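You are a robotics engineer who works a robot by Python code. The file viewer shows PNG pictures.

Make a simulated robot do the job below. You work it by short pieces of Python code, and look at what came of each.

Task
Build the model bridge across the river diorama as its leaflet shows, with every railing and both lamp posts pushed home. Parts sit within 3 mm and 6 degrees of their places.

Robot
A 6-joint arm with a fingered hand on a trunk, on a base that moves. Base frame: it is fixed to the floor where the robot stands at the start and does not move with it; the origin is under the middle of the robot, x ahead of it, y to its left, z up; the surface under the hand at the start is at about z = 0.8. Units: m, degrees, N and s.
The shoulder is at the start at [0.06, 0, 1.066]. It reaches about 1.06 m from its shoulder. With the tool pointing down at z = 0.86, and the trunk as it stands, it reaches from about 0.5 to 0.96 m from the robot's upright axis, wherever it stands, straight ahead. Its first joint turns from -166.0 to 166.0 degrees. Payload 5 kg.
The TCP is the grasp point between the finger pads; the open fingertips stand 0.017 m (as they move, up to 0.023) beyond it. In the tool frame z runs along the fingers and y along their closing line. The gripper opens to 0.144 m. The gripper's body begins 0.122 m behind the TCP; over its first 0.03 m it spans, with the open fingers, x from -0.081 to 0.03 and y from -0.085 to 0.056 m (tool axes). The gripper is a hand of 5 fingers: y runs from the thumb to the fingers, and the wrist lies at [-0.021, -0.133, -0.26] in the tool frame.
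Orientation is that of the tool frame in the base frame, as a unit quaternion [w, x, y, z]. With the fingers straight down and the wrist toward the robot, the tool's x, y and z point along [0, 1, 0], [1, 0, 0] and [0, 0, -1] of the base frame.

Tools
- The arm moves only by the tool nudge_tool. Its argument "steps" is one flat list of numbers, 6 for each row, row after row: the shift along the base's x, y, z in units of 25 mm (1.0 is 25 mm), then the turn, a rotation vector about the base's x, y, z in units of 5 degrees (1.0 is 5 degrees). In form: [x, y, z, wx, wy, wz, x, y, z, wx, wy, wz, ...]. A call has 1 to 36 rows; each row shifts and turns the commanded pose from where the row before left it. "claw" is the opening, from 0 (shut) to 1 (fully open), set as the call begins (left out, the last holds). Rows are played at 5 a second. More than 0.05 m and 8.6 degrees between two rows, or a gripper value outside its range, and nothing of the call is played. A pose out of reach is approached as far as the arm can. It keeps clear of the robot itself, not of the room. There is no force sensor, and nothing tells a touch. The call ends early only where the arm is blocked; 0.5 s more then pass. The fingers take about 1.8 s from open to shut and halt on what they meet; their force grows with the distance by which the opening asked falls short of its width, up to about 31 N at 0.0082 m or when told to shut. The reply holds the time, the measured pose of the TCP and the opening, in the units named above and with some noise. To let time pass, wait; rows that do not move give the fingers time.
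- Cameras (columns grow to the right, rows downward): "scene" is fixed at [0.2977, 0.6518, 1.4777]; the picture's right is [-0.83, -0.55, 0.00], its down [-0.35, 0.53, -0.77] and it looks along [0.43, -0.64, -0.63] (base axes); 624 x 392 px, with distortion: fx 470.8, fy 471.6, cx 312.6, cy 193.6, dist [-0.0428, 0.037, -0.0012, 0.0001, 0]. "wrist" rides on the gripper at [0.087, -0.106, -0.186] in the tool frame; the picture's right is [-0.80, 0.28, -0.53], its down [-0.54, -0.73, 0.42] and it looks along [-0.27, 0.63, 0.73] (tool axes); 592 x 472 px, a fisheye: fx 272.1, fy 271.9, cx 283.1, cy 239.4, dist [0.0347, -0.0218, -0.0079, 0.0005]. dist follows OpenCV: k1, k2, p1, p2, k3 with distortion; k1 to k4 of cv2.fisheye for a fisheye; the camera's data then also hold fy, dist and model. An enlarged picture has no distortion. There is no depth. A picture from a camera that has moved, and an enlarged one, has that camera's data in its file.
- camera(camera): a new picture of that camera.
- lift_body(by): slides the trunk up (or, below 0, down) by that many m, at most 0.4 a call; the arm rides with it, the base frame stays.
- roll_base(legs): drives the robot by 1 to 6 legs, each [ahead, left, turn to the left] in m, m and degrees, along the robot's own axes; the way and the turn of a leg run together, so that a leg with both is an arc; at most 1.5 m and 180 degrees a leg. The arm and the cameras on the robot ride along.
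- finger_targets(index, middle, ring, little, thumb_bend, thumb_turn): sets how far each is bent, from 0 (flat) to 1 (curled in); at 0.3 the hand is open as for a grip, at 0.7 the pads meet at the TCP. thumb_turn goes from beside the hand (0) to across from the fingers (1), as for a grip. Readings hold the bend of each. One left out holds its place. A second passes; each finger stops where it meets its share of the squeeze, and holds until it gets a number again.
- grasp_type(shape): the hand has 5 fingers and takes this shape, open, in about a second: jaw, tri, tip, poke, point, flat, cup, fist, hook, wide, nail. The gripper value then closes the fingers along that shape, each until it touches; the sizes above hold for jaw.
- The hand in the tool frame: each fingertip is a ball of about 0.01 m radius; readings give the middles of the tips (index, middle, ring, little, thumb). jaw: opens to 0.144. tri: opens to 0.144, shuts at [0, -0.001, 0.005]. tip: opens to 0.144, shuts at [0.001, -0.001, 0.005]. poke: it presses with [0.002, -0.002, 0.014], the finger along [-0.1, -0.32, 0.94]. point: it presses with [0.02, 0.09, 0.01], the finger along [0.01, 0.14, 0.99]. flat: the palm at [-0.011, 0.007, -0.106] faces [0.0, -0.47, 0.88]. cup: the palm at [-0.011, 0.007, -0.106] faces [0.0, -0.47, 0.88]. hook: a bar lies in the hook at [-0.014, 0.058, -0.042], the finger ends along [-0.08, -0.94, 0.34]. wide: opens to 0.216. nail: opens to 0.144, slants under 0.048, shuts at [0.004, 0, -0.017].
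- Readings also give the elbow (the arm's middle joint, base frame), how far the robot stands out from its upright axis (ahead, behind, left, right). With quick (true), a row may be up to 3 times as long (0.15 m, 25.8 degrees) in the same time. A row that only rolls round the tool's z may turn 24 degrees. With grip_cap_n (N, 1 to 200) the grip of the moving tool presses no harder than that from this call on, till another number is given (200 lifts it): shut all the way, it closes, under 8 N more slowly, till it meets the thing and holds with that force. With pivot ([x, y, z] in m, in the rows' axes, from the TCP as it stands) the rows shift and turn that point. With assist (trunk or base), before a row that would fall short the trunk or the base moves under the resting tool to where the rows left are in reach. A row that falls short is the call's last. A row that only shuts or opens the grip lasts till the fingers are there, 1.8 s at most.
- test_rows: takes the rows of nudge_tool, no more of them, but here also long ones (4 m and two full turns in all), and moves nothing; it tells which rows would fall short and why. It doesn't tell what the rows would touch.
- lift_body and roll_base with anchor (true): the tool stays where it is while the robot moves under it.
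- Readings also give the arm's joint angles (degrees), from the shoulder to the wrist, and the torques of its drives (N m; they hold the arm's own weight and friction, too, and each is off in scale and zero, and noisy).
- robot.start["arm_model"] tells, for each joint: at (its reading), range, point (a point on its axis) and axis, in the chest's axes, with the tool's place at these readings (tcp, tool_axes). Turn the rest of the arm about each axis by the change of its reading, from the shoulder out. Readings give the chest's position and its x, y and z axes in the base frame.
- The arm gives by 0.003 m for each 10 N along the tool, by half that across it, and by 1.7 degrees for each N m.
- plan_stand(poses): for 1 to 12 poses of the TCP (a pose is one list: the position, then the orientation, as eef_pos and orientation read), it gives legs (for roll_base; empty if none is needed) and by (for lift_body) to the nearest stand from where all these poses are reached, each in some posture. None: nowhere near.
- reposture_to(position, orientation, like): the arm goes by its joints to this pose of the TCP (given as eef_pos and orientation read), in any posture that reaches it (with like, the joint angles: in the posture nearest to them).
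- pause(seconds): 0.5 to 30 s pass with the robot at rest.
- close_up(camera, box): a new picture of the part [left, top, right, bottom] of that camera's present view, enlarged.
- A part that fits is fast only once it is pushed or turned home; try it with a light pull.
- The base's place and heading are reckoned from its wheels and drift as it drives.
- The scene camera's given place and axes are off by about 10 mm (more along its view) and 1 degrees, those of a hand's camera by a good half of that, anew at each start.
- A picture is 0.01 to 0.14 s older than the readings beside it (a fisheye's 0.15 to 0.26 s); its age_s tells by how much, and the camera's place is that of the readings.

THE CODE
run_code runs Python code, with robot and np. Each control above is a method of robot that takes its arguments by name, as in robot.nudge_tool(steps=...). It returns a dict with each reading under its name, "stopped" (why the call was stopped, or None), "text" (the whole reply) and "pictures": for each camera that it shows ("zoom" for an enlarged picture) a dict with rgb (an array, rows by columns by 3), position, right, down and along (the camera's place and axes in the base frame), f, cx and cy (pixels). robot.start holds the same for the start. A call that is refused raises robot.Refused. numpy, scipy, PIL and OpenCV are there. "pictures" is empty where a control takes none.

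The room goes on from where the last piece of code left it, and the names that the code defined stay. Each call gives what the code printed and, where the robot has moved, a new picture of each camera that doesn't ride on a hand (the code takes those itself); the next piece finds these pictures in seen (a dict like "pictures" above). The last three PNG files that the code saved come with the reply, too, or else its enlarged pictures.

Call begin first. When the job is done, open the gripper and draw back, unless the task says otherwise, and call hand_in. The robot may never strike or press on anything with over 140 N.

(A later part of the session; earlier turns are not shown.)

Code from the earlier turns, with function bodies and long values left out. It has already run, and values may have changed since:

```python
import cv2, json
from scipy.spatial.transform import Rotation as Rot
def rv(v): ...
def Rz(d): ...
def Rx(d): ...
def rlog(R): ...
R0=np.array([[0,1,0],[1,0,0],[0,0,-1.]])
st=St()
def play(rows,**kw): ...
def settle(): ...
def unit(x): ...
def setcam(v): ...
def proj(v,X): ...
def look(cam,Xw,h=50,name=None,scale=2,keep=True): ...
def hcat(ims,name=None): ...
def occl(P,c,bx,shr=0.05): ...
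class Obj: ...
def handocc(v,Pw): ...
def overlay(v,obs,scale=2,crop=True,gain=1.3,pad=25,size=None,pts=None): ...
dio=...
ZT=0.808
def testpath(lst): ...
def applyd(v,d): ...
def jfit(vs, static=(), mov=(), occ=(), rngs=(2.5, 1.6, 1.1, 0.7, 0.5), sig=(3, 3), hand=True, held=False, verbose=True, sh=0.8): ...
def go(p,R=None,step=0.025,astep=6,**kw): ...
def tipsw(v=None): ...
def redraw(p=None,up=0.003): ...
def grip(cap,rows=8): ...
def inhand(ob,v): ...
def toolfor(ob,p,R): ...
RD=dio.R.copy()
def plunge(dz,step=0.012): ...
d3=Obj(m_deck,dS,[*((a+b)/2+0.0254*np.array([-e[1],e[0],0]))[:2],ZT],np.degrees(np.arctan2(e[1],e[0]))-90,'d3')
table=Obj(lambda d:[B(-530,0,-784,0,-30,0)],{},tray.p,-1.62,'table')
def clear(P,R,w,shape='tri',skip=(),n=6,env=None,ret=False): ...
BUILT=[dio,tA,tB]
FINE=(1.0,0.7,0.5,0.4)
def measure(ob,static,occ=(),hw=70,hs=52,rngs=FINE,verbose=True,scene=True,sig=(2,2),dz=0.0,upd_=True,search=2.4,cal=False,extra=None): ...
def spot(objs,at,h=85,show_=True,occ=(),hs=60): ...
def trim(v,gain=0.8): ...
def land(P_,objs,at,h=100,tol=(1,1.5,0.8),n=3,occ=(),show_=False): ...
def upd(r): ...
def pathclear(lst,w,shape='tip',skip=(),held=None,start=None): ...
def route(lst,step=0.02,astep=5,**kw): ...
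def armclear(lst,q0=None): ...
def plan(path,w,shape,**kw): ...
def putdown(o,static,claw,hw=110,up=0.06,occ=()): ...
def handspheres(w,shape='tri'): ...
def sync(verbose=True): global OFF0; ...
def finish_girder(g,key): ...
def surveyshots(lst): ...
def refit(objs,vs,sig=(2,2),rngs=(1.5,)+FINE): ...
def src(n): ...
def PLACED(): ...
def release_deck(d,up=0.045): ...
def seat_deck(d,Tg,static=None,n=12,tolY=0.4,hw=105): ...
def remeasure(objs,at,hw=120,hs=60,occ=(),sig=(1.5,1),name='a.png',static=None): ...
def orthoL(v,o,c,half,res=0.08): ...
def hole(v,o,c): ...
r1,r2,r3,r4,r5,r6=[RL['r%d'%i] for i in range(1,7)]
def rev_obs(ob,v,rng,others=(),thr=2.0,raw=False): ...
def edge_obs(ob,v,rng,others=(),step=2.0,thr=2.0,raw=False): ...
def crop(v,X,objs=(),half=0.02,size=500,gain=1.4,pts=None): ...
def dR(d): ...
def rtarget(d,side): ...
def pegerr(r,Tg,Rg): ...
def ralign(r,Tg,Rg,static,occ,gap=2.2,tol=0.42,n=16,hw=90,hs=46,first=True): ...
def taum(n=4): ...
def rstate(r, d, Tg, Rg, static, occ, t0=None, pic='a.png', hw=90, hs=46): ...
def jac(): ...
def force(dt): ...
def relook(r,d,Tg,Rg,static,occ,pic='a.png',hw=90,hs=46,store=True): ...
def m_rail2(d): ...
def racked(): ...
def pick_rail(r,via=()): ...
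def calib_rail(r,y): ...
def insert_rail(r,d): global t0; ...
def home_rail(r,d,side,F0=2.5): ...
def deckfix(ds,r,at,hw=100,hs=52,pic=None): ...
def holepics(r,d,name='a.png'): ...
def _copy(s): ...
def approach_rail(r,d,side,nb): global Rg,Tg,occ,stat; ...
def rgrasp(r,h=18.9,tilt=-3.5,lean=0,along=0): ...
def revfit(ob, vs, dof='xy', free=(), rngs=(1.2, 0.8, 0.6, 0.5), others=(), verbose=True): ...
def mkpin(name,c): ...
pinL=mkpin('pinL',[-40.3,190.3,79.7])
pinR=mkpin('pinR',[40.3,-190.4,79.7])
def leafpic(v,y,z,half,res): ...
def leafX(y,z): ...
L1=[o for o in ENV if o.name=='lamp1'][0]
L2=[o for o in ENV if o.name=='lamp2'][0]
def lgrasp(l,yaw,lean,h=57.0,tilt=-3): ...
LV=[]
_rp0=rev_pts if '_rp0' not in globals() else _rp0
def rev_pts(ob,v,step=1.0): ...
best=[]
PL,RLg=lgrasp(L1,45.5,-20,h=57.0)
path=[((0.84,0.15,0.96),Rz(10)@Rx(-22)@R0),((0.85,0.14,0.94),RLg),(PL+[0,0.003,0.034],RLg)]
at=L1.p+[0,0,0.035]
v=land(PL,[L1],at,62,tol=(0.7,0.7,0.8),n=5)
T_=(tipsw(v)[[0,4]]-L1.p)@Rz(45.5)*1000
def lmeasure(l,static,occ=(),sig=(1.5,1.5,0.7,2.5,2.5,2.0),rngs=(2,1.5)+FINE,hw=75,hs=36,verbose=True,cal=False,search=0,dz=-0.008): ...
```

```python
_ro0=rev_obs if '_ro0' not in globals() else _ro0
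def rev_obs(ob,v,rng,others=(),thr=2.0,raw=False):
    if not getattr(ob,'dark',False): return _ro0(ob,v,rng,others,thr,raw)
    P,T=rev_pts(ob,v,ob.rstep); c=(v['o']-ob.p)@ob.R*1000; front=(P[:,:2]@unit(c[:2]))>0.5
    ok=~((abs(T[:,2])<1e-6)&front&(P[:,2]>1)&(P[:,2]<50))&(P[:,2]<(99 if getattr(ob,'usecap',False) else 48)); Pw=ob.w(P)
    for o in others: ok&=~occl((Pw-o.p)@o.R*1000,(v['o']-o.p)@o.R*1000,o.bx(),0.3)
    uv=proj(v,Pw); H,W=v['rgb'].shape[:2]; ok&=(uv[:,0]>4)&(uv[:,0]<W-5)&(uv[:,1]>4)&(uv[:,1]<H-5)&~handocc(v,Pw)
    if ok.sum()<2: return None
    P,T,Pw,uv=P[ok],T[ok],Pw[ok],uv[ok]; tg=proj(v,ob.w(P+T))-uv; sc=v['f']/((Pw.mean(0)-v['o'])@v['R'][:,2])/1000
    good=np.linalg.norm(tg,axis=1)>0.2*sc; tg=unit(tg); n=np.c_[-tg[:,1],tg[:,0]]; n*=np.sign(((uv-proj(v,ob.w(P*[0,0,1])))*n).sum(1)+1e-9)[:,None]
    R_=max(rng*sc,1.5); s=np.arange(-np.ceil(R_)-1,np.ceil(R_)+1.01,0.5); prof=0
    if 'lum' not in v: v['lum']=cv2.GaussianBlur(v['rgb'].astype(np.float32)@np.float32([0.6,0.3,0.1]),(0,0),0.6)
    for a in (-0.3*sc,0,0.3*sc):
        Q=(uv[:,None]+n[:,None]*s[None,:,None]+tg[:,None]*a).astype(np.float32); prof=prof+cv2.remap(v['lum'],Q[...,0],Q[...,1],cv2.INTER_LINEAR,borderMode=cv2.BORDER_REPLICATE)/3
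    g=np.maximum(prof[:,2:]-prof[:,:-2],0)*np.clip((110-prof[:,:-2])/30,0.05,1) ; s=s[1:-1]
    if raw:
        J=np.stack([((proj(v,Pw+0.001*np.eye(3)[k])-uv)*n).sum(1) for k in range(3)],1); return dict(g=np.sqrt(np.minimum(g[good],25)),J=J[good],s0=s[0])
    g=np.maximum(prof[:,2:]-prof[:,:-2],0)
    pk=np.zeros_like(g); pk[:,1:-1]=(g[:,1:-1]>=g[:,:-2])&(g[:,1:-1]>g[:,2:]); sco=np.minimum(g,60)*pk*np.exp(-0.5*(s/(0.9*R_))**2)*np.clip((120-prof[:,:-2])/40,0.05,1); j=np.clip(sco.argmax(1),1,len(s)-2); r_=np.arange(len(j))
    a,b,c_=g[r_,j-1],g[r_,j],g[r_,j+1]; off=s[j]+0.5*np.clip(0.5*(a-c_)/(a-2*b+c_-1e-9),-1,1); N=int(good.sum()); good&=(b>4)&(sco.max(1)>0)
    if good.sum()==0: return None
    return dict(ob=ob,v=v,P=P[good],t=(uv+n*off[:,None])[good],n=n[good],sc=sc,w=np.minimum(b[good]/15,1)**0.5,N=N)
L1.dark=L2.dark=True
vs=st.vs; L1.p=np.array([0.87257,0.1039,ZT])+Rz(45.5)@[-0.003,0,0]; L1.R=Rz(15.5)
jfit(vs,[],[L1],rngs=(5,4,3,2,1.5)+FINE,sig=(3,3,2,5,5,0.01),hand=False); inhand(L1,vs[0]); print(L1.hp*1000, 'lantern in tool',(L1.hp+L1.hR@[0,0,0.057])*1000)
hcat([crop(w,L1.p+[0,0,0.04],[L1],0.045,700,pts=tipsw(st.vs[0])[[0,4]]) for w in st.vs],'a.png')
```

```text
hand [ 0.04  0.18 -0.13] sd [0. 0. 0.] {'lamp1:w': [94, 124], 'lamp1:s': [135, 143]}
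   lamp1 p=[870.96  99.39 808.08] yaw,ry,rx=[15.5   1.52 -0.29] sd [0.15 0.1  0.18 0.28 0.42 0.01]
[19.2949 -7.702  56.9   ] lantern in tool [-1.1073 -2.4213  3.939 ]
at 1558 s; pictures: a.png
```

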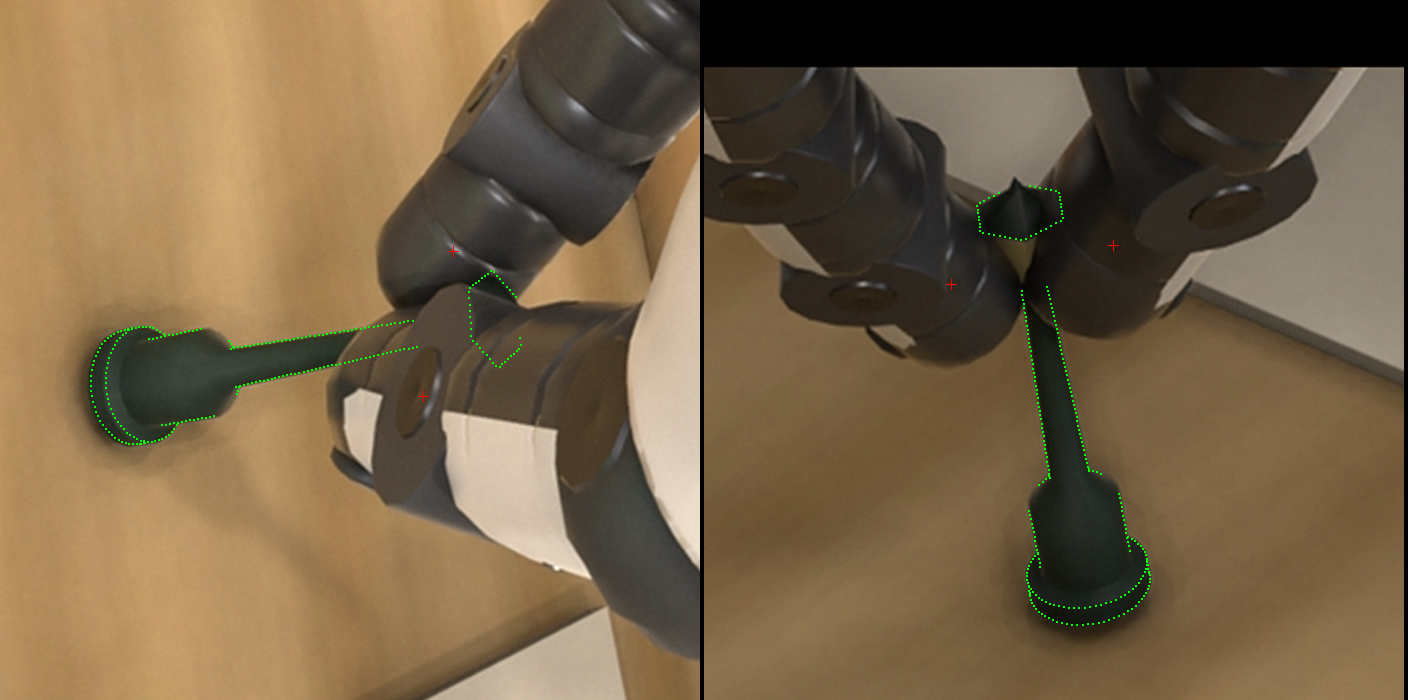

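```python
def linfo(l): print('lantern in tool',np.round((l.hp+l.hR@[0,0,0.057])*1000,2),'foot',np.round(l.hp*1000,2),'tilt',np.round(np.degrees(l.R[:2,2]),2),'w',st.w,st.tips[[0,4]].tolist())
LS=(1.5,1.5,1.0,2.5,2.5,0.01)
go(st.tp+[0,0,0.003],step=0.002); settle()
for i in range(3):
    lmeasure(L1,[],sig=LS,rngs=(3,2,1.5)+FINE,verbose=False); linfo(L1); upd(robot.pause(seconds=3))
hcat([crop(w,L1.p+[0,0,0.04],[L1],0.045,600) for w in st.vs],'a.png')
```

```text
lantern in tool [-0.91 -0.91  3.22] foot [19.59 -7.82 55.95] tilt [2.53 1.96] w 0.0 [[0.0017, 0.0083, 0.0059], [0.0004, -0.0106, 0.0041]]
lantern in tool [-0.69 -1.12  2.84] foot [19.59 -8.06 55.66] tilt [2.37 2.13] w 0.0 [[0.0017, 0.0083, 0.0059], [0.0004, -0.0106, 0.0041]]
lantern in tool [-0.65 -1.19  2.64] foot [19.63 -8.14 55.46] tilt [2.38 2.13] w 0.0 [[0.0017, 0.0083, 0.0059], [0.0004, -0.0106, 0.0041]]
at 1568 s; pictures: scene, a.png
```

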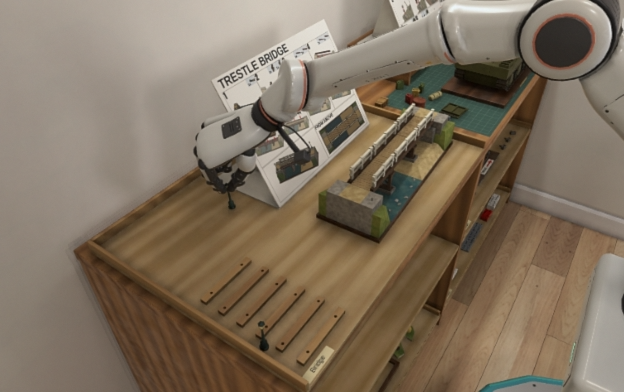

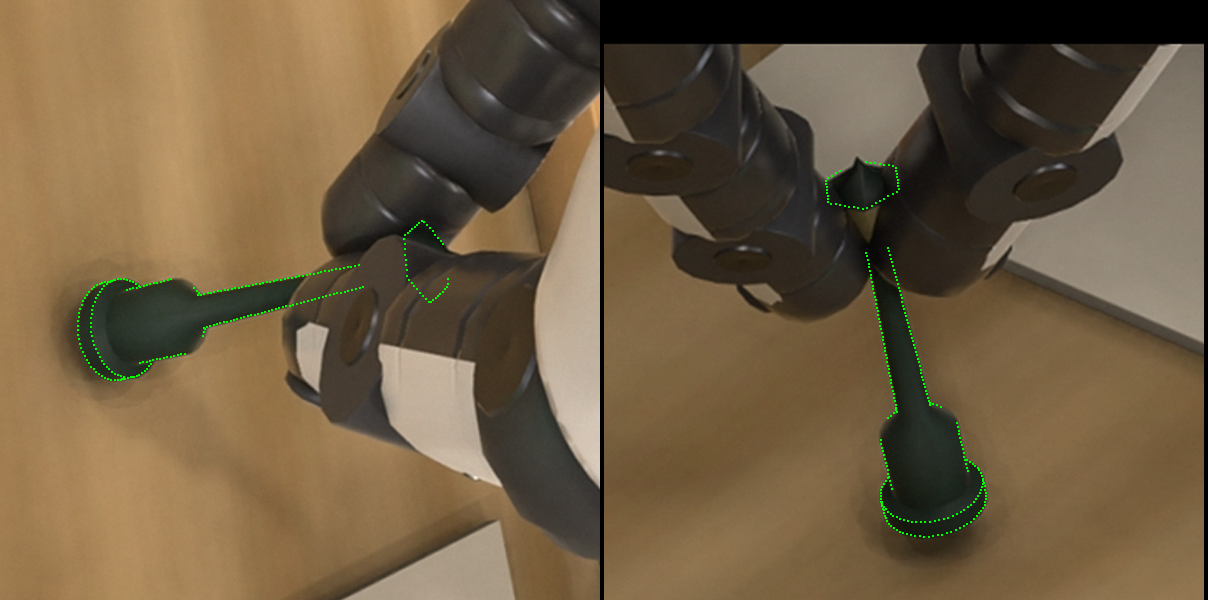

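```python
go(st.tp+[-0.03,0.05,0.001],step=0.012); settle(); lmeasure(L1,[],sig=LS,rngs=(3,2,1.5)+FINE,verbose=False); linfo(L1); print(L1.p)
p0=st.tp.copy()
for d in ([0.02,-0.02,0],[0,0,0],[0.02,0.02,0],[0,0,0]): go(p0+d,step=0.03)
settle(); lmeasure(L1,[],sig=LS,rngs=(3,2,1.5)+FINE,verbose=False); linfo(L1); print(L1.p)
go(st.tp,Rz(25)@st.tR,astep=5); settle(); lmeasure(L1,[],sig=LS,rngs=(3,2,1.5)+FINE,verbose=False); linfo(L1); print(L1.p)
hcat([crop(w,L1.p+[0,0,0.04],[L1],0.045,600) for w in st.vs],'a.png')
```

```text
lantern in tool [-0.5  -1.99  1.89] foot [19.98 -9.71 54.51] tilt [3.17 2.4 ] w 0.0007 [[0.0021, 0.0073, 0.0055], [-0.0001, -0.012, 0.0035]]
[0.8374 0.1489 0.8163]
lantern in tool [-0.29 -2.31  1.19] foot [20.17 -9.98 53.84] tilt [3.23 2.34] w 0.0007 [[0.0021, 0.0073, 0.0055], [-0.0001, -0.012, 0.0035]]
[0.8389 0.1486 0.8151]
lantern in tool [-0.19 -2.51  0.76] foot [ 20.29 -10.24  53.39] tilt [1.84 3.34] w 0.0007 [[0.0021, 0.0073, 0.0055], [-0.0001, -0.012, 0.0035]]
[0.8403 0.1482 0.8153]
at 1576 s; pictures: scene, a.png
```

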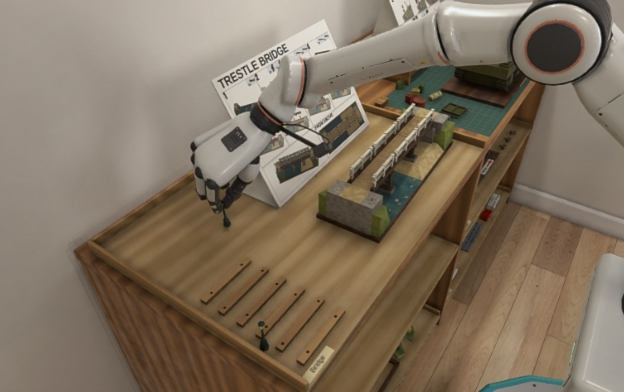

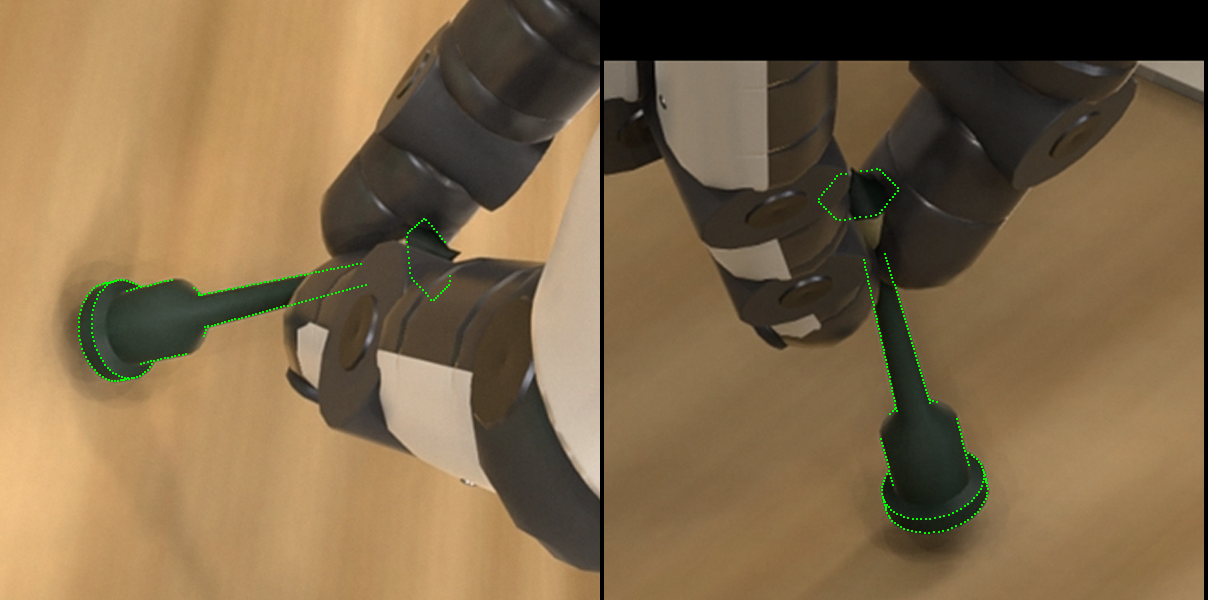

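```python
def upright(l): 
    z=l.R[:,2]; return rv(np.cross(z,[0,0,1.]))
Q=Rz(-20)@upright(L1); Rn=Q@st.tR; foot=L1.p.copy(); foot[2]=ZT+0.004
go(foot-Rn@L1.hp,Rn,step=0.003,astep=4); settle()
for i in range(6):
    lmeasure(L1,[],sig=LS,rngs=(3,2,1.5)+FINE,verbose=False); linfo(L1); upd(robot.pause(seconds=6))
print(L1.p); hcat([crop(w,L1.p+[0,0,0.04],[L1],0.045,600) for w in st.vs],'a.png')
```

```text
lantern in tool [-0.14 -2.55  0.6 ] foot [ 20.37 -10.36  53.2 ] tilt [-0.12  0.19] w 0.0008 [[0.0021, 0.0073, 0.0055], [-0.0001, -0.012, 0.0035]]
lantern in tool [-0.12 -2.57  0.54] foot [ 20.39 -10.38  53.14] tilt [-0.12  0.2 ] w 0.0008 [[0.0021, 0.0073, 0.0055], [-0.0001, -0.012, 0.0035]]
lantern in tool [ 0.01 -3.06  0.53] foot [20.59 -9.93 53.24] tilt [-0.68 -0.59] w 0.0007 [[0.0021, 0.0073, 0.0055], [0.0001, -0.0121, 0.0041]]
lantern in tool [-0.09 -3.04  0.55] foot [20.66 -9.86 53.2 ] tilt [-0.56 -0.73] w 0.0007 [[0.0021, 0.0073, 0.0055], [0.0001, -0.0121, 0.0041]]
lantern in tool [-0.1  -3.03  0.54] foot [20.65 -9.86 53.19] tilt [-0.55 -0.73] w 0.0007 [[0.0021, 0.0073, 0.0055], [0.0001, -0.0121, 0.0041]]
lantern in tool [-0.09 -3.05  0.53] foot [20.67 -9.88 53.17] tilt [-0.54 -0.73] w 0.0007 [[0.0021, 0.0073, 0.0055], [0.0001, -0.0121, 0.0041]]
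[0.8428 0.1465 0.8112]
at 1615 s; pictures: scene, a.png
```

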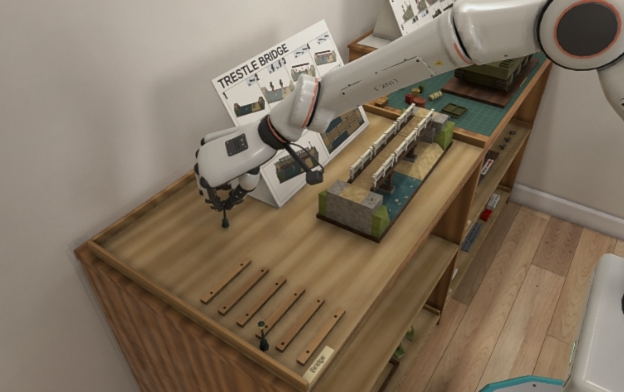

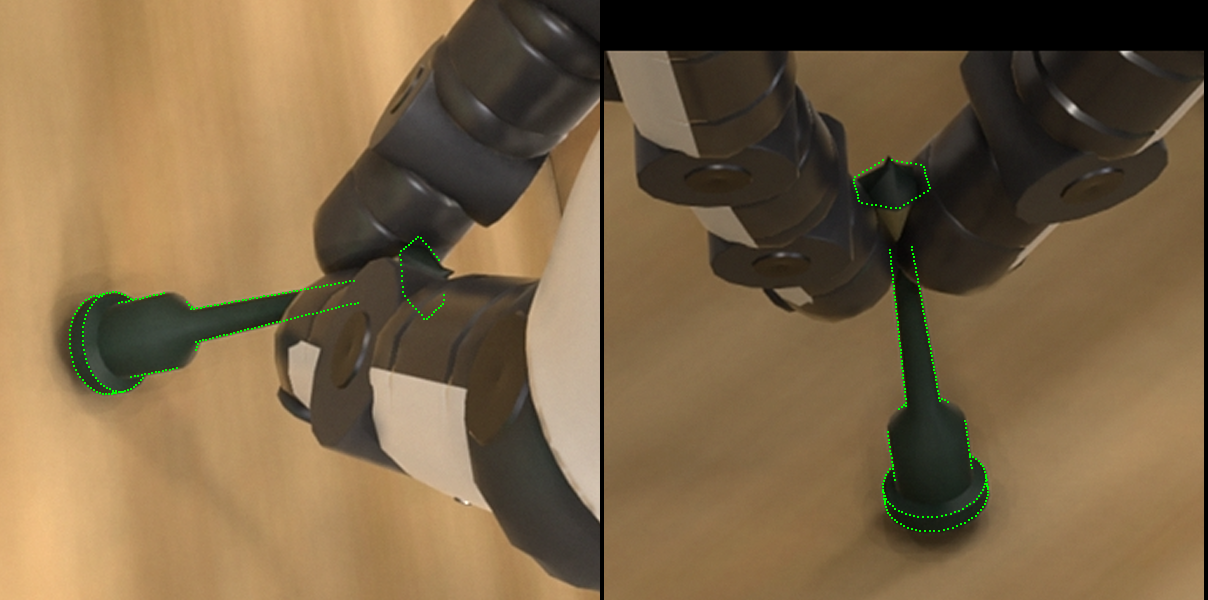

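```python
Rl=RD.copy(); Tl=pinR.p.copy(); P_,R_=toolfor(L1,Tl,Rl); print(P_,Rot.from_matrix(R_@R0.T).as_euler('ZYX',degrees=True),clear(P_,R_,0.018,'tip',skip=[L1],n=3))
path=[(st.tp+[-0.03,0.01,0.03],st.tR),((0.73,0.14,1.0),Rz(10)@st.tR),((0.68,-0.05,1.03),Rz(15)@R_),((0.675,-0.38,1.03),R_),(P_+[0,0,0.035],R_)]
if plan(path,0.004,'tip',held=L1):
    route(path,step=0.015,astep=3); settle(); sync(False)
    SL=[dio,d3,r3,r4,pinR]; OL=[o for o in BUILT if o not in SL]
    lmeasure(L1,SL,OL,sig=LS,rngs=(3,2,1.5)+FINE,hw=85,hs=40,dz=-0.03); linfo(L1); print(np.round((L1.p-Tl)*1000,2))
    hcat([crop(w,Tl+[0,0,0.03],[L1,pinR,dio,r3],0.06,800) for w in st.vs],'a.png')
```

```text
[ 0.6712 -0.379   0.9455] [ 33.022   -6.8815 -21.5252] [(31.2, 'index', 'r3'), (31.7, 'nailT', 'diox'), (37.7, 'nailT', 'dio')]
hand [(74.4, 'little', 'leaflet'), (92.8, 'little', 'leaflet'), (50.1, 'held', 'r1'), (50.1, 'held', 'r3'), (22.2, 'held', 'r3')]
arm [((166, 'leaflet'), 0.0, [-7, 36, 88, 51, 21, -103]), ((200, 'leaflet'), 0.0, [-3, 18, 99, 44, 37, -112]), ((288, 'leaflet'), 0.0, [15, 8, 108, 44, 42, -118]), ((344, 'leaflet'), 0.0, [43, 28, 81, 35, 58, -125]), ((332, 'leaflet'), 0.0, [43, 30, 86, 41, 54, -130])]
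every row is in reach
hand [0.62 0.37 0.46] sd [0.12 0.07 0.14] {'dio:w': [81, 105], 'd3:w': [163, 199], 'r3:w': [399, 417], 'r4:w': [390, 398], 'pinR:w': [37, 78], 'lamp1:w': [118, 123], 'lamp1:s': [131, 145]}
   lamp1 p=[ 671.   -379.94  923.35] yaw,ry,rx=[ 2.69 -0.96 -0.97] sd [0.16 0.13 0.19 0.31 0.31 0.01]
lantern in tool [-0.3  -1.36 -0.7 ] foot [20.1  -8.94 51.98] tilt [-1.    0.92] w 0.0 [[0.0021, 0.0073, 0.0055], [0.0002, -0.0114, 0.0027]]
[ 2.15  0.94 35.65]
at 1630 s; pictures: scene, a.png
```

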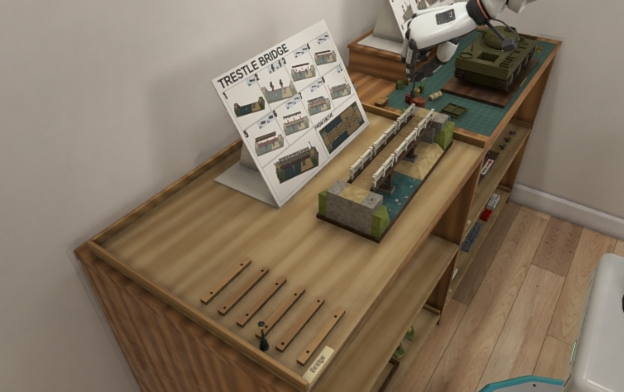

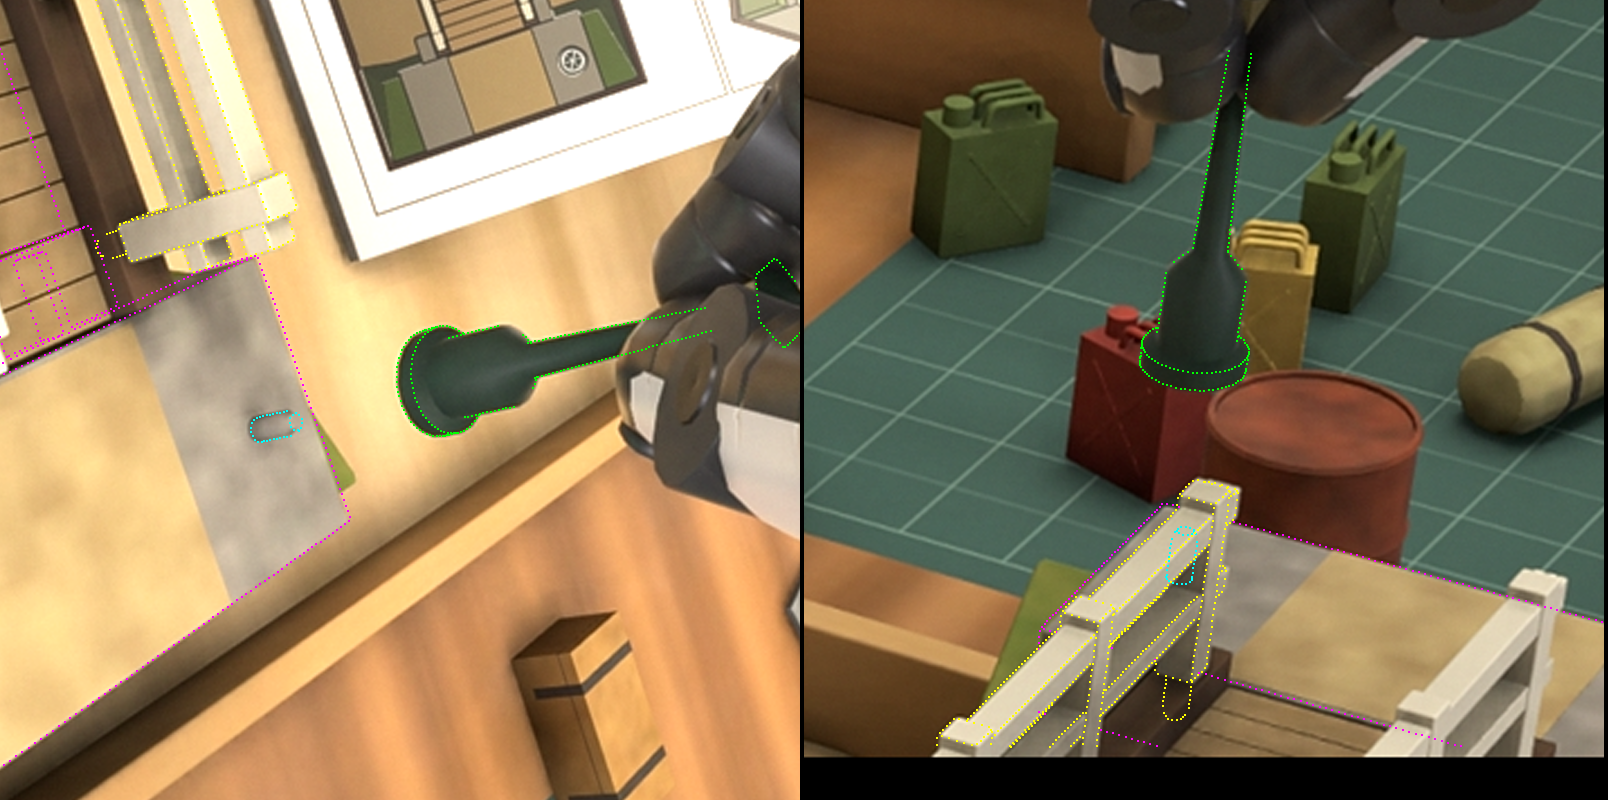

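```python
def lyaw(l,yaw):  # keep the tracked hex direction
    return upright(l).T@Rz(yaw)
def lalign(l,Tl,SL,OL,h=0.0103,tol=0.36,n=20,hw=85,yawc=True):
    p=Tl+[0,0,h]; offs=[st.off.copy()]; Q=upright(l); y=np.degrees(rlog(Q@l.R@RD.T))[2]; y=(y+30)%60-30; Rn=Rz(-y*yawc)@Q@st.tR
    go(p+[0,0,0.006]-Rn@l.hp,Rn,step=0.006); go(p-Rn@l.hp,step=0.006); upd(robot.pause(seconds=0.5)); l.hp0,l.hR0=l.hp.copy(),l.hR.copy()
    for i in range(n):
        vs=lmeasure(l,SL,OL,sig=(0.6,0.5,0.5,1.2,1.2,0.01),rngs=(1.5,)+FINE,hw=hw,hs=40,dz=-0.02,verbose=False,search=0); e=(l.p-p)*1000; t=np.degrees(l.R[:2,2])
        print(i,'err',np.round(e,2),'tilt',np.round(t,2),'hp',np.round(l.hp*1000,1),list(st.f['q'].values())[-3:])
        if np.hypot(*e[:2])<tol and np.hypot(*t)<1.4 and -1.2<e[2]<1.3: return True
        if i==n-1 or np.abs(e).max()>6: print('gave up'); return False
        offs.append(st.cp-vs[0]['P']); st.off=np.mean(offs[-4:],0)
        if np.hypot(*t)>0.7: st.tR=rv(rlog(upright(l))*0.7)@st.tR
        redraw(p-(st.tR@(st.cR.T@vs[0]['RT']))@l.hp,0.002)
def lstate(l,Tl,SL,OL,t0,pic='b.png',hw=85):
    t1=taum(1); lmeasure(l,SL,OL,sig=(1.5,1.5,1.5,3,3,0.01),rngs=(3,2,1.5)+FINE,hw=hw,hs=40,dz=-0.02,verbose=False); F=force(t1-t0)
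    print('foot',np.round((l.p-Tl)*1000,2),'tilt',np.round(np.degrees(l.R[:2,2]),2),'hp',np.round(l.hp*1000,1),'F',F,list(st.f['q'].values())[-2:])
    if pic: hcat([crop(w,Tl+[0,0,0.018],[l],0.032,600) for w in st.vs],pic)
    return F
SL=[dio,d3,r3,r4]
ok=lalign(L1,Tl,SL,OL); hcat([crop(w,Tl+[0,0,0.018],[L1,pinR],0.032,600) for w in st.vs],'a.png')
if ok:
    t0=taum(2); plunge((L1.p-Tl)[2]-0.0042,step=0.008); lstate(L1,Tl,SL,OL,t0)
```

```text
0 err [2.42 0.77 0.31] tilt [-0.14 -0.59] hp [20.3 -8.6 52. ] [[389, 393], [120, 130], [88, 114]]
1 err [ 0.24  1.23 -0.31] tilt [-0.11 -0.7 ] hp [20.4 -8.7 51.8] [[406, 412], [118, 125], [90, 125]]
2 err [0.28 1.68 0.33] tilt [-0.08 -0.7 ] hp [20.4 -8.7 51.7] [[406, 412], [118, 125], [89, 124]]
3 err [ 0.28  0.38 -0.2 ] tilt [0.17 0.01] hp [20.4 -8.7 51.8] [[404, 409], [124, 132], [94, 125]]
4 err [-0.46 -0.57 -0.62] tilt [ 0.12 -0.07] hp [20.4 -8.7 51.7] [[401, 407], [114, 121], [99, 130]]
5 err [ 0.52 -0.32 -0.52] tilt [0.02 0.04] hp [20.4 -8.8 51.6] [[398, 405], [119, 125], [87, 125]]
6 err [ 0.06  0.14 -0.35] tilt [0.03 0.04] hp [20.4 -8.8 51.6] [[402, 408], [117, 125], [85, 126]]
foot [-0.27  0.36  4.46] tilt [ 0.68 -0.44] hp [21.1 -9.1 51.3] F [-0.1  0.  -0. ] [[120, 129], [92, 119]]
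at 1642 s; pictures: scene, a.png, b.png
```

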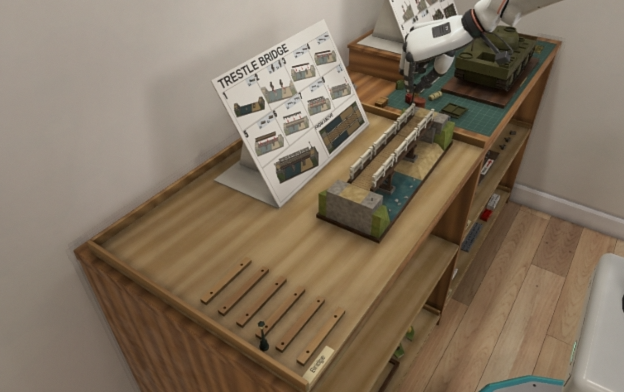

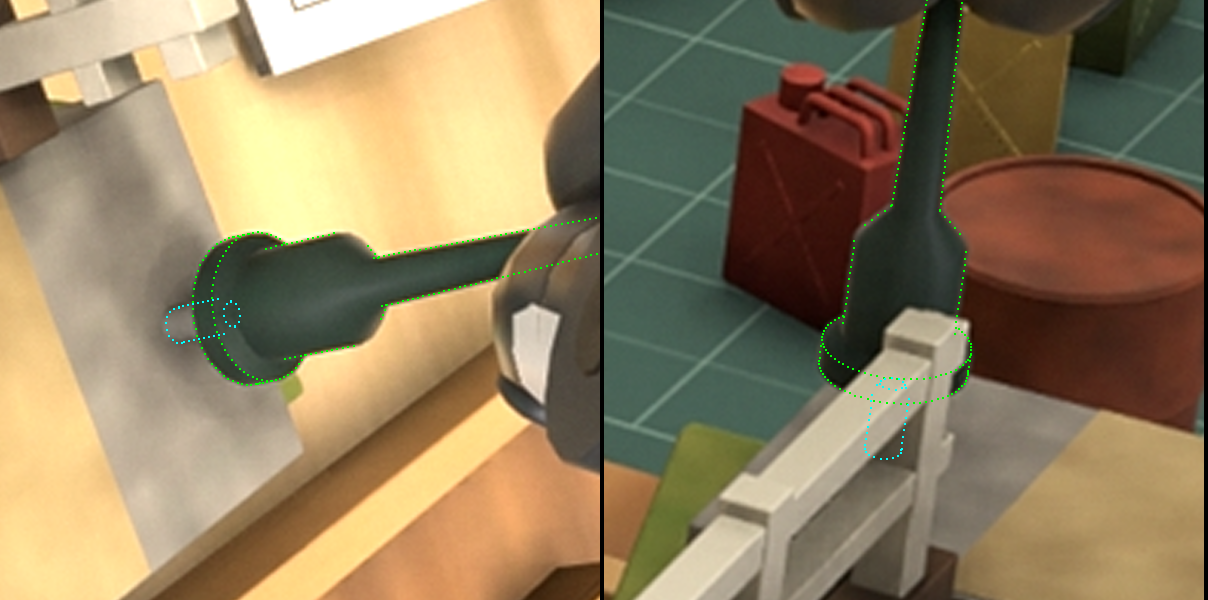

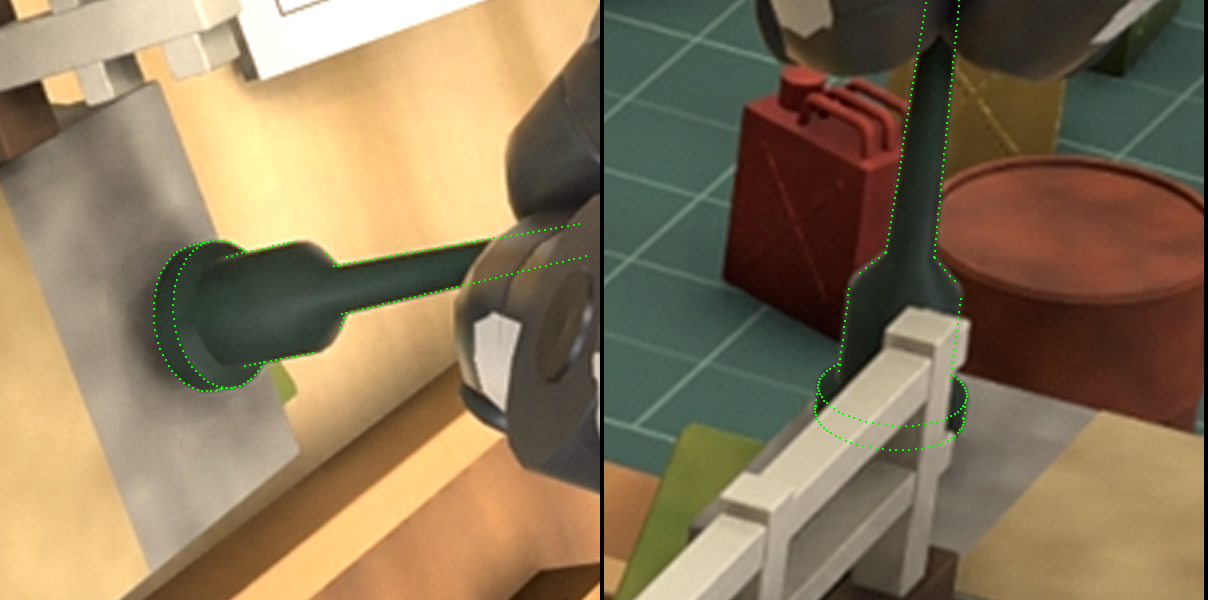

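```python
go(st.tp+[-0.0003,0.0002,-0.0045],step=0.002); F=lstate(L1,Tl,SL,OL,t0,None)
for i in range(3):
    t=L1.R[:2,2]*0.052; go(st.tp+[-np.clip(t[0],-0.001,0.001),-np.clip(t[1],-0.001,0.001),-0.002],step=0.002); F=lstate(L1,Tl,SL,OL,t0)
    if -F[2]>4.5: break
```

```text
foot [-0.27  0.35  0.18] tilt [ 0.43 -0.22] hp [20.7 -8.8 51.7] F [-0.2  0.1  0.1] [[126, 136], [74, 115]]
foot [-0.58  0.52  0.17] tilt [-0.34 -0.12] hp [20.2 -8.1 50.3] F [-1.2 -0.9 -1.9] [[118, 125], [72, 106]]
foot [-0.58  0.56  0.24] tilt [-0.22  0.07] hp [19.6 -8.3 48.2] F [-1.1  0.2 -1.6] [[114, 119], [65, 99]]
foot [-0.58  0.55  0.23] tilt [-0.08  0.14] hp [18.8 -8.8 47.2] F [-0.2  0.2 -3. ] [[112, 119], [62, 101]]
at 1647 s; pictures: scene, b.png
```

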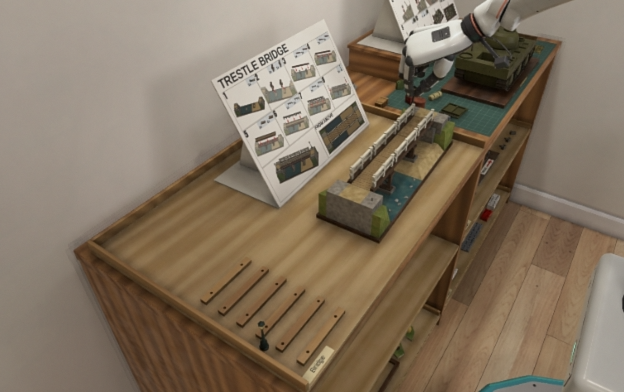

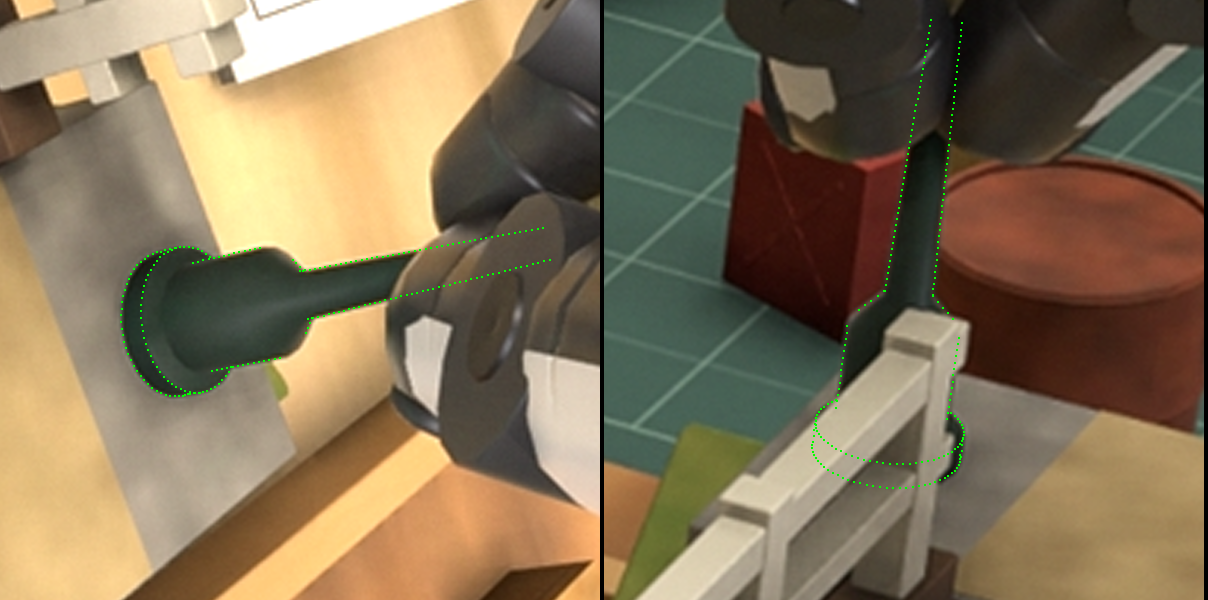

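```python
play([[0]*6]*4,claw=0,grip_cap_n=28); F=lstate(L1,Tl,SL,OL,t0,None)
for i in range(6):
    t=L1.R[:2,2]*0.046; go(st.tp+[-np.clip(t[0],-0.001,0.001),-np.clip(t[1],-0.001,0.001),-0.0025],step=0.0025); F=lstate(L1,Tl,SL,OL,t0)
    if -F[2]>14 or np.hypot(*L1.R[:2,2])>0.04: break
print(st.w,st.tips[[0,4]].tolist(),(L1.hp+L1.hR@[0,0,0.04])*1000)
```

```text
foot [-0.62  0.52  0.19] tilt [-0.14  0.32] hp [19.  -9.1 46.2] F [-2.6  0.8 -1.6] [[113, 119], [62, 97]]
foot [-0.64  0.53  0.22] tilt [-0.27  0.41] hp [18.9 -9.  46.1] F [-3.1  1.1 -4.3] [[113, 119], [62, 96]]
foot [ 0.24 -1.75 -5.6 ] tilt [ 1.17 -0.4 ] hp [21.9 -8.5 46.1] F [0.  2.6 1.2] [[45, 55], [5, 47]]
foot [ 0.51 -2.18 -5.7 ] tilt [0.54 0.52] hp [20.8 -8.2 46.3] F [ 0.3  2.7 -2. ] [[45, 57], [4, 44]]
foot [ 0.64 -2.35 -6.22] tilt [0.48 0.42] hp [20.6 -7.9 46.4] F [-2.5  2.2 -4.2] [[33, 44], [3, 41]]
foot [ 0.75 -1.89 -5.78] tilt [ 0.19 -0.35] hp [21.  -7.4 45.8] F [-1.2  1.9 -7.5] [[38, 50], [4, 44]]
foot [ 0.78 -1.87 -6.55] tilt [-0.58 -0.44] hp [20.6 -6.2 45.5] F [ -1.4   2.  -10.6] [[34, 45], [2, 39]]
0.0 [[0.0039, -0.0024, 0.0038], [-0.0104, -0.0005, -0.0003]] [ 5.9218 -1.8123  8.5227]
at 1656 s; pictures: scene, b.png
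```

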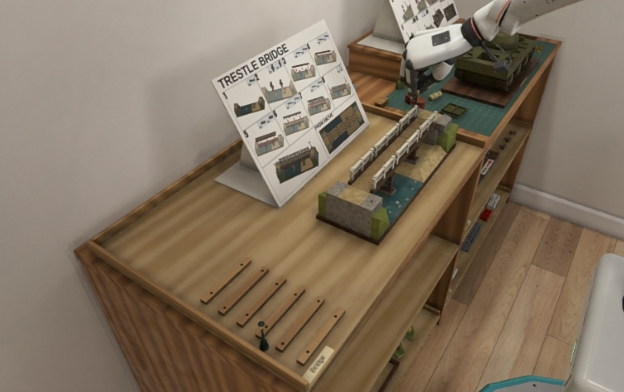

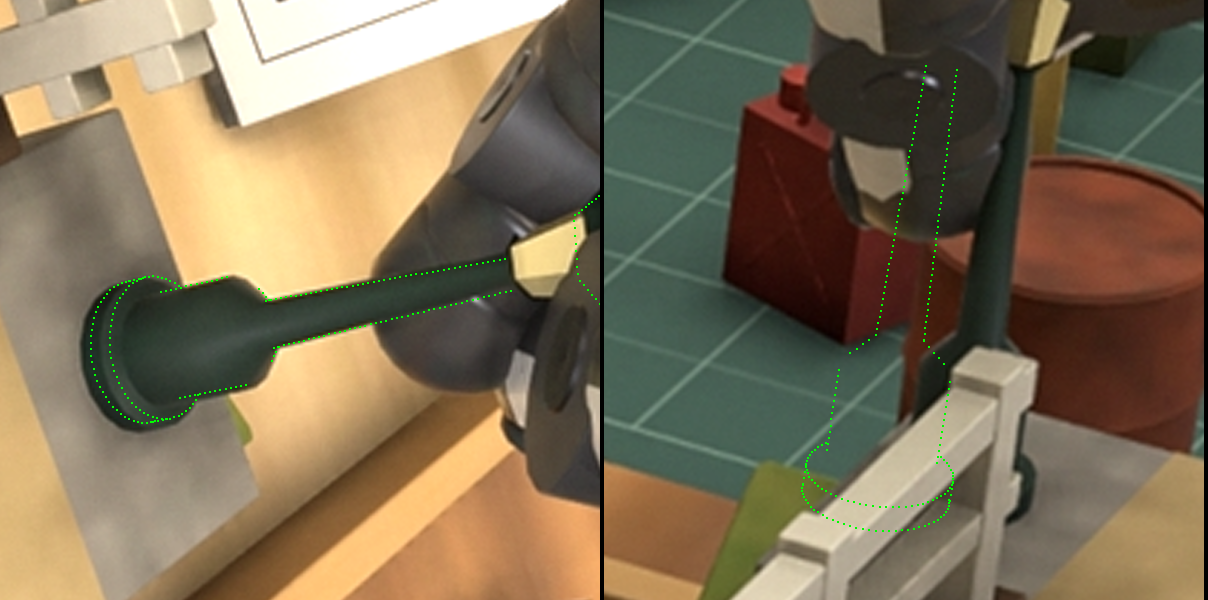

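```python
s=look('scene',Tl+[0,0,0.05],52,keep=False); s2=look('scene',dio.w([0,0,60]),130,keep=False); w=look('wrist',Tl+[0,0,0.05],80,keep=False)
hcat([overlay(s,[],crop=False,scale=1.4,gain=1.7,pts=tipsw()[[0,4]]),overlay(w,[],crop=False,scale=1.3,gain=1.2,pts=tipsw()[[0,4]])],'a.png')
overlay(s2,[dio],crop=False,scale=2.2,gain=1.4).save('b.png'); print(st.tips.tolist(),force(taum(1)-t0))
```

```text
[[0.0039, -0.0024, 0.0038], [-0.0122, -0.0033, -0.0834], [-0.0345, -0.0062, -0.0934], [-0.0525, -0.0067, -0.1], [-0.0104, -0.0005, -0.0003]] [ -1.5   1.8 -10.4]
at 1657 s; pictures: scene, a.png, b.png
```

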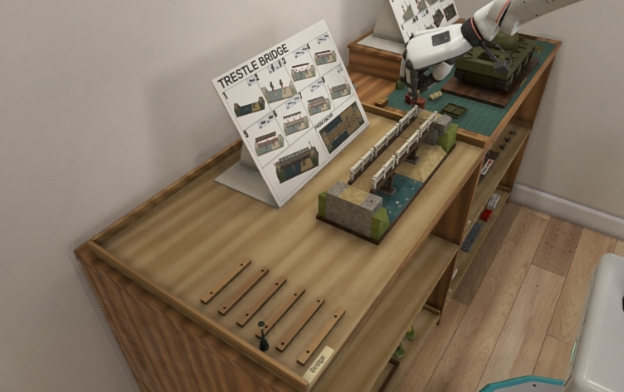

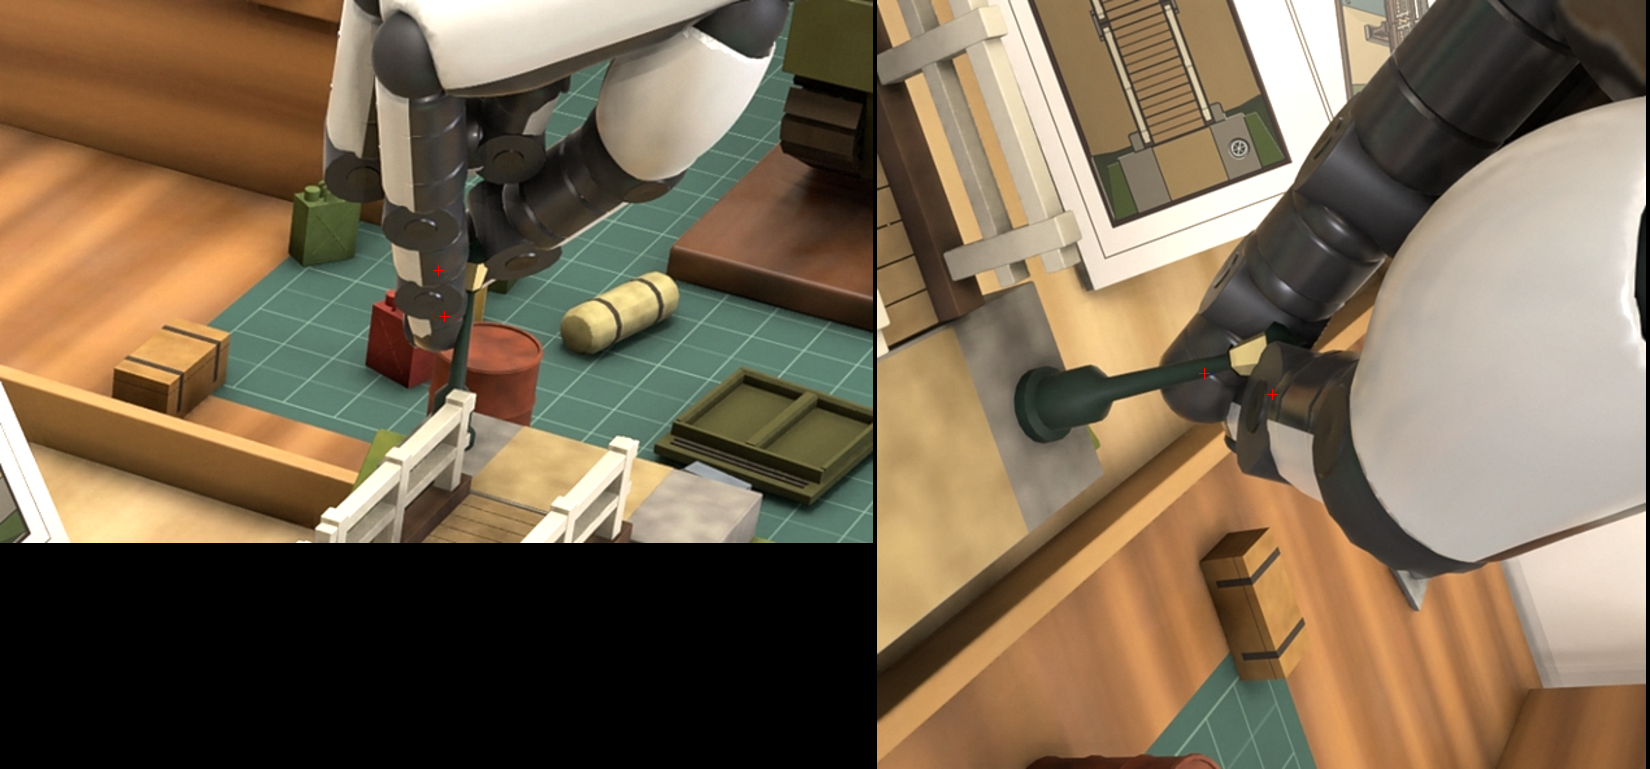

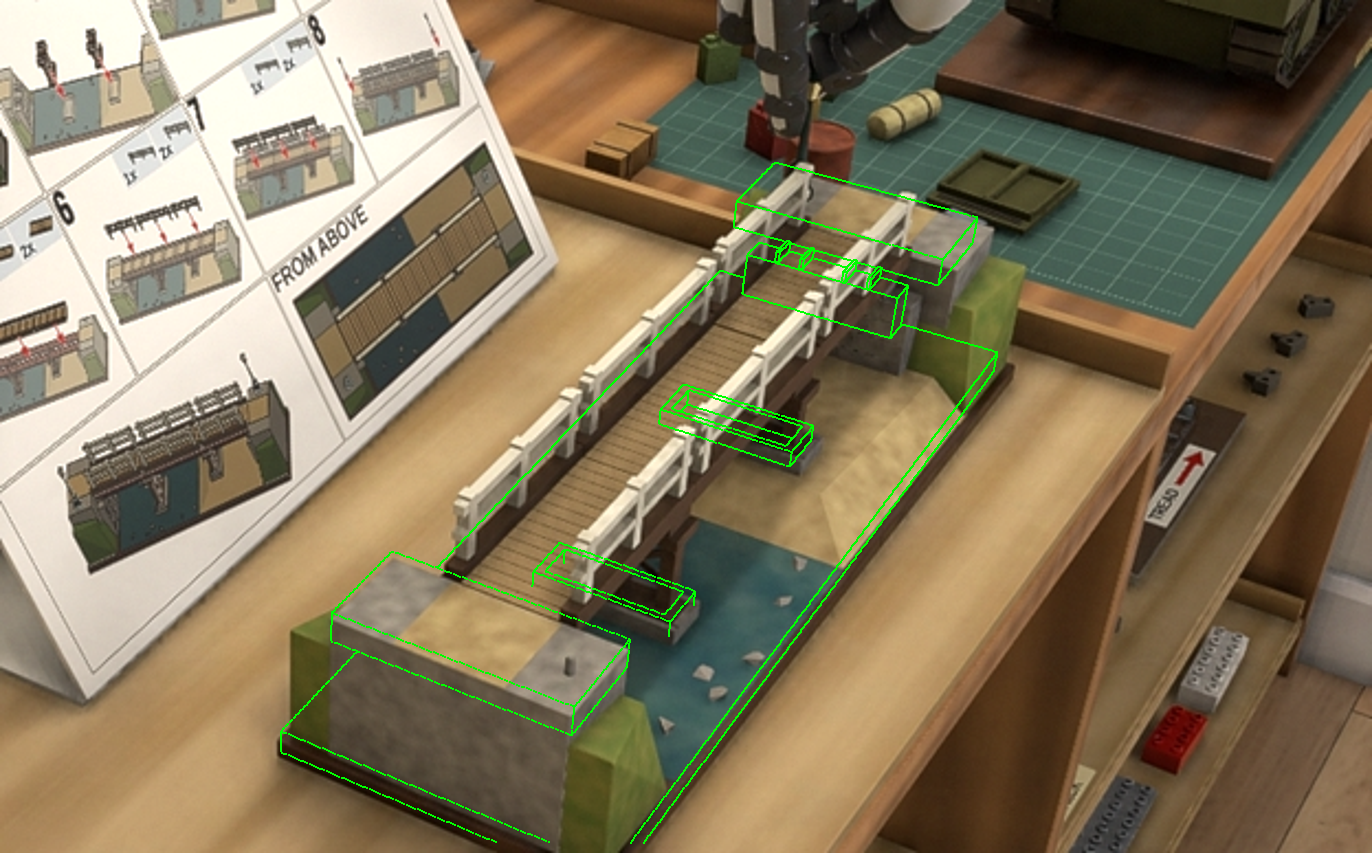

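```python
L1.p=Tl+[-0.008,0.003,0]; L1.R=Rz(0); setcam(w); w['o0'],w['R0']=w['o'],w['R']; applyd(w,np.r_[(st.p-w['eef'])/2,0,0,0]); w['d']=np.r_[(st.p-w['eef'])/2,0,0,0]
jfit([w,s],[],[L1],rngs=(5,4,3,2,1.5)+FINE,sig=(5,5,0.5,2,2,0.01),hand=False); print((L1.p-Tl)*1000); inhand(L1,w)
for z in (40,52,62,68): print(z,np.round((L1.hp+L1.hR@[0,0,z/1000])*1000,1))
print((tipsw(w)[[0,4]]-L1.p)*1000); print(np.round(st.R,2))
hcat([crop(v,L1.p+[0,0,0.045],[L1],0.04,700,gain=1.9,pts=tipsw(w)[[0,4]]) for v in (w,s)],'a.png')
```

```text
hand [ 0.07  0.05 -0.08] sd [0. 0. 0.] {'lamp1:w': [140, 153], 'lamp1:s': [76, 146]}
   lamp1 p=[ 658.62 -377.59  887.48] yaw,ry,rx=[-0.    0.12 -0.48] sd [0.12 0.09 0.2  0.25 0.4  0.01]
[-10.2254   3.2932  -0.2158]
40 [ 9.5 -6.6 -1.3]
52 [  5.2  -5.  -12.4]
62 [  1.6  -3.8 -21.7]
68 [ -0.5  -3.  -27.2]
[[  7.7654  -3.1377  37.8183]
 [ 14.8951 -12.5578  47.0562]]
[[-0.47  0.83  0.3 ]
 [ 0.8   0.55 -0.25]
 [-0.37  0.12 -0.92]]
at 1657 s; pictures: a.png
```

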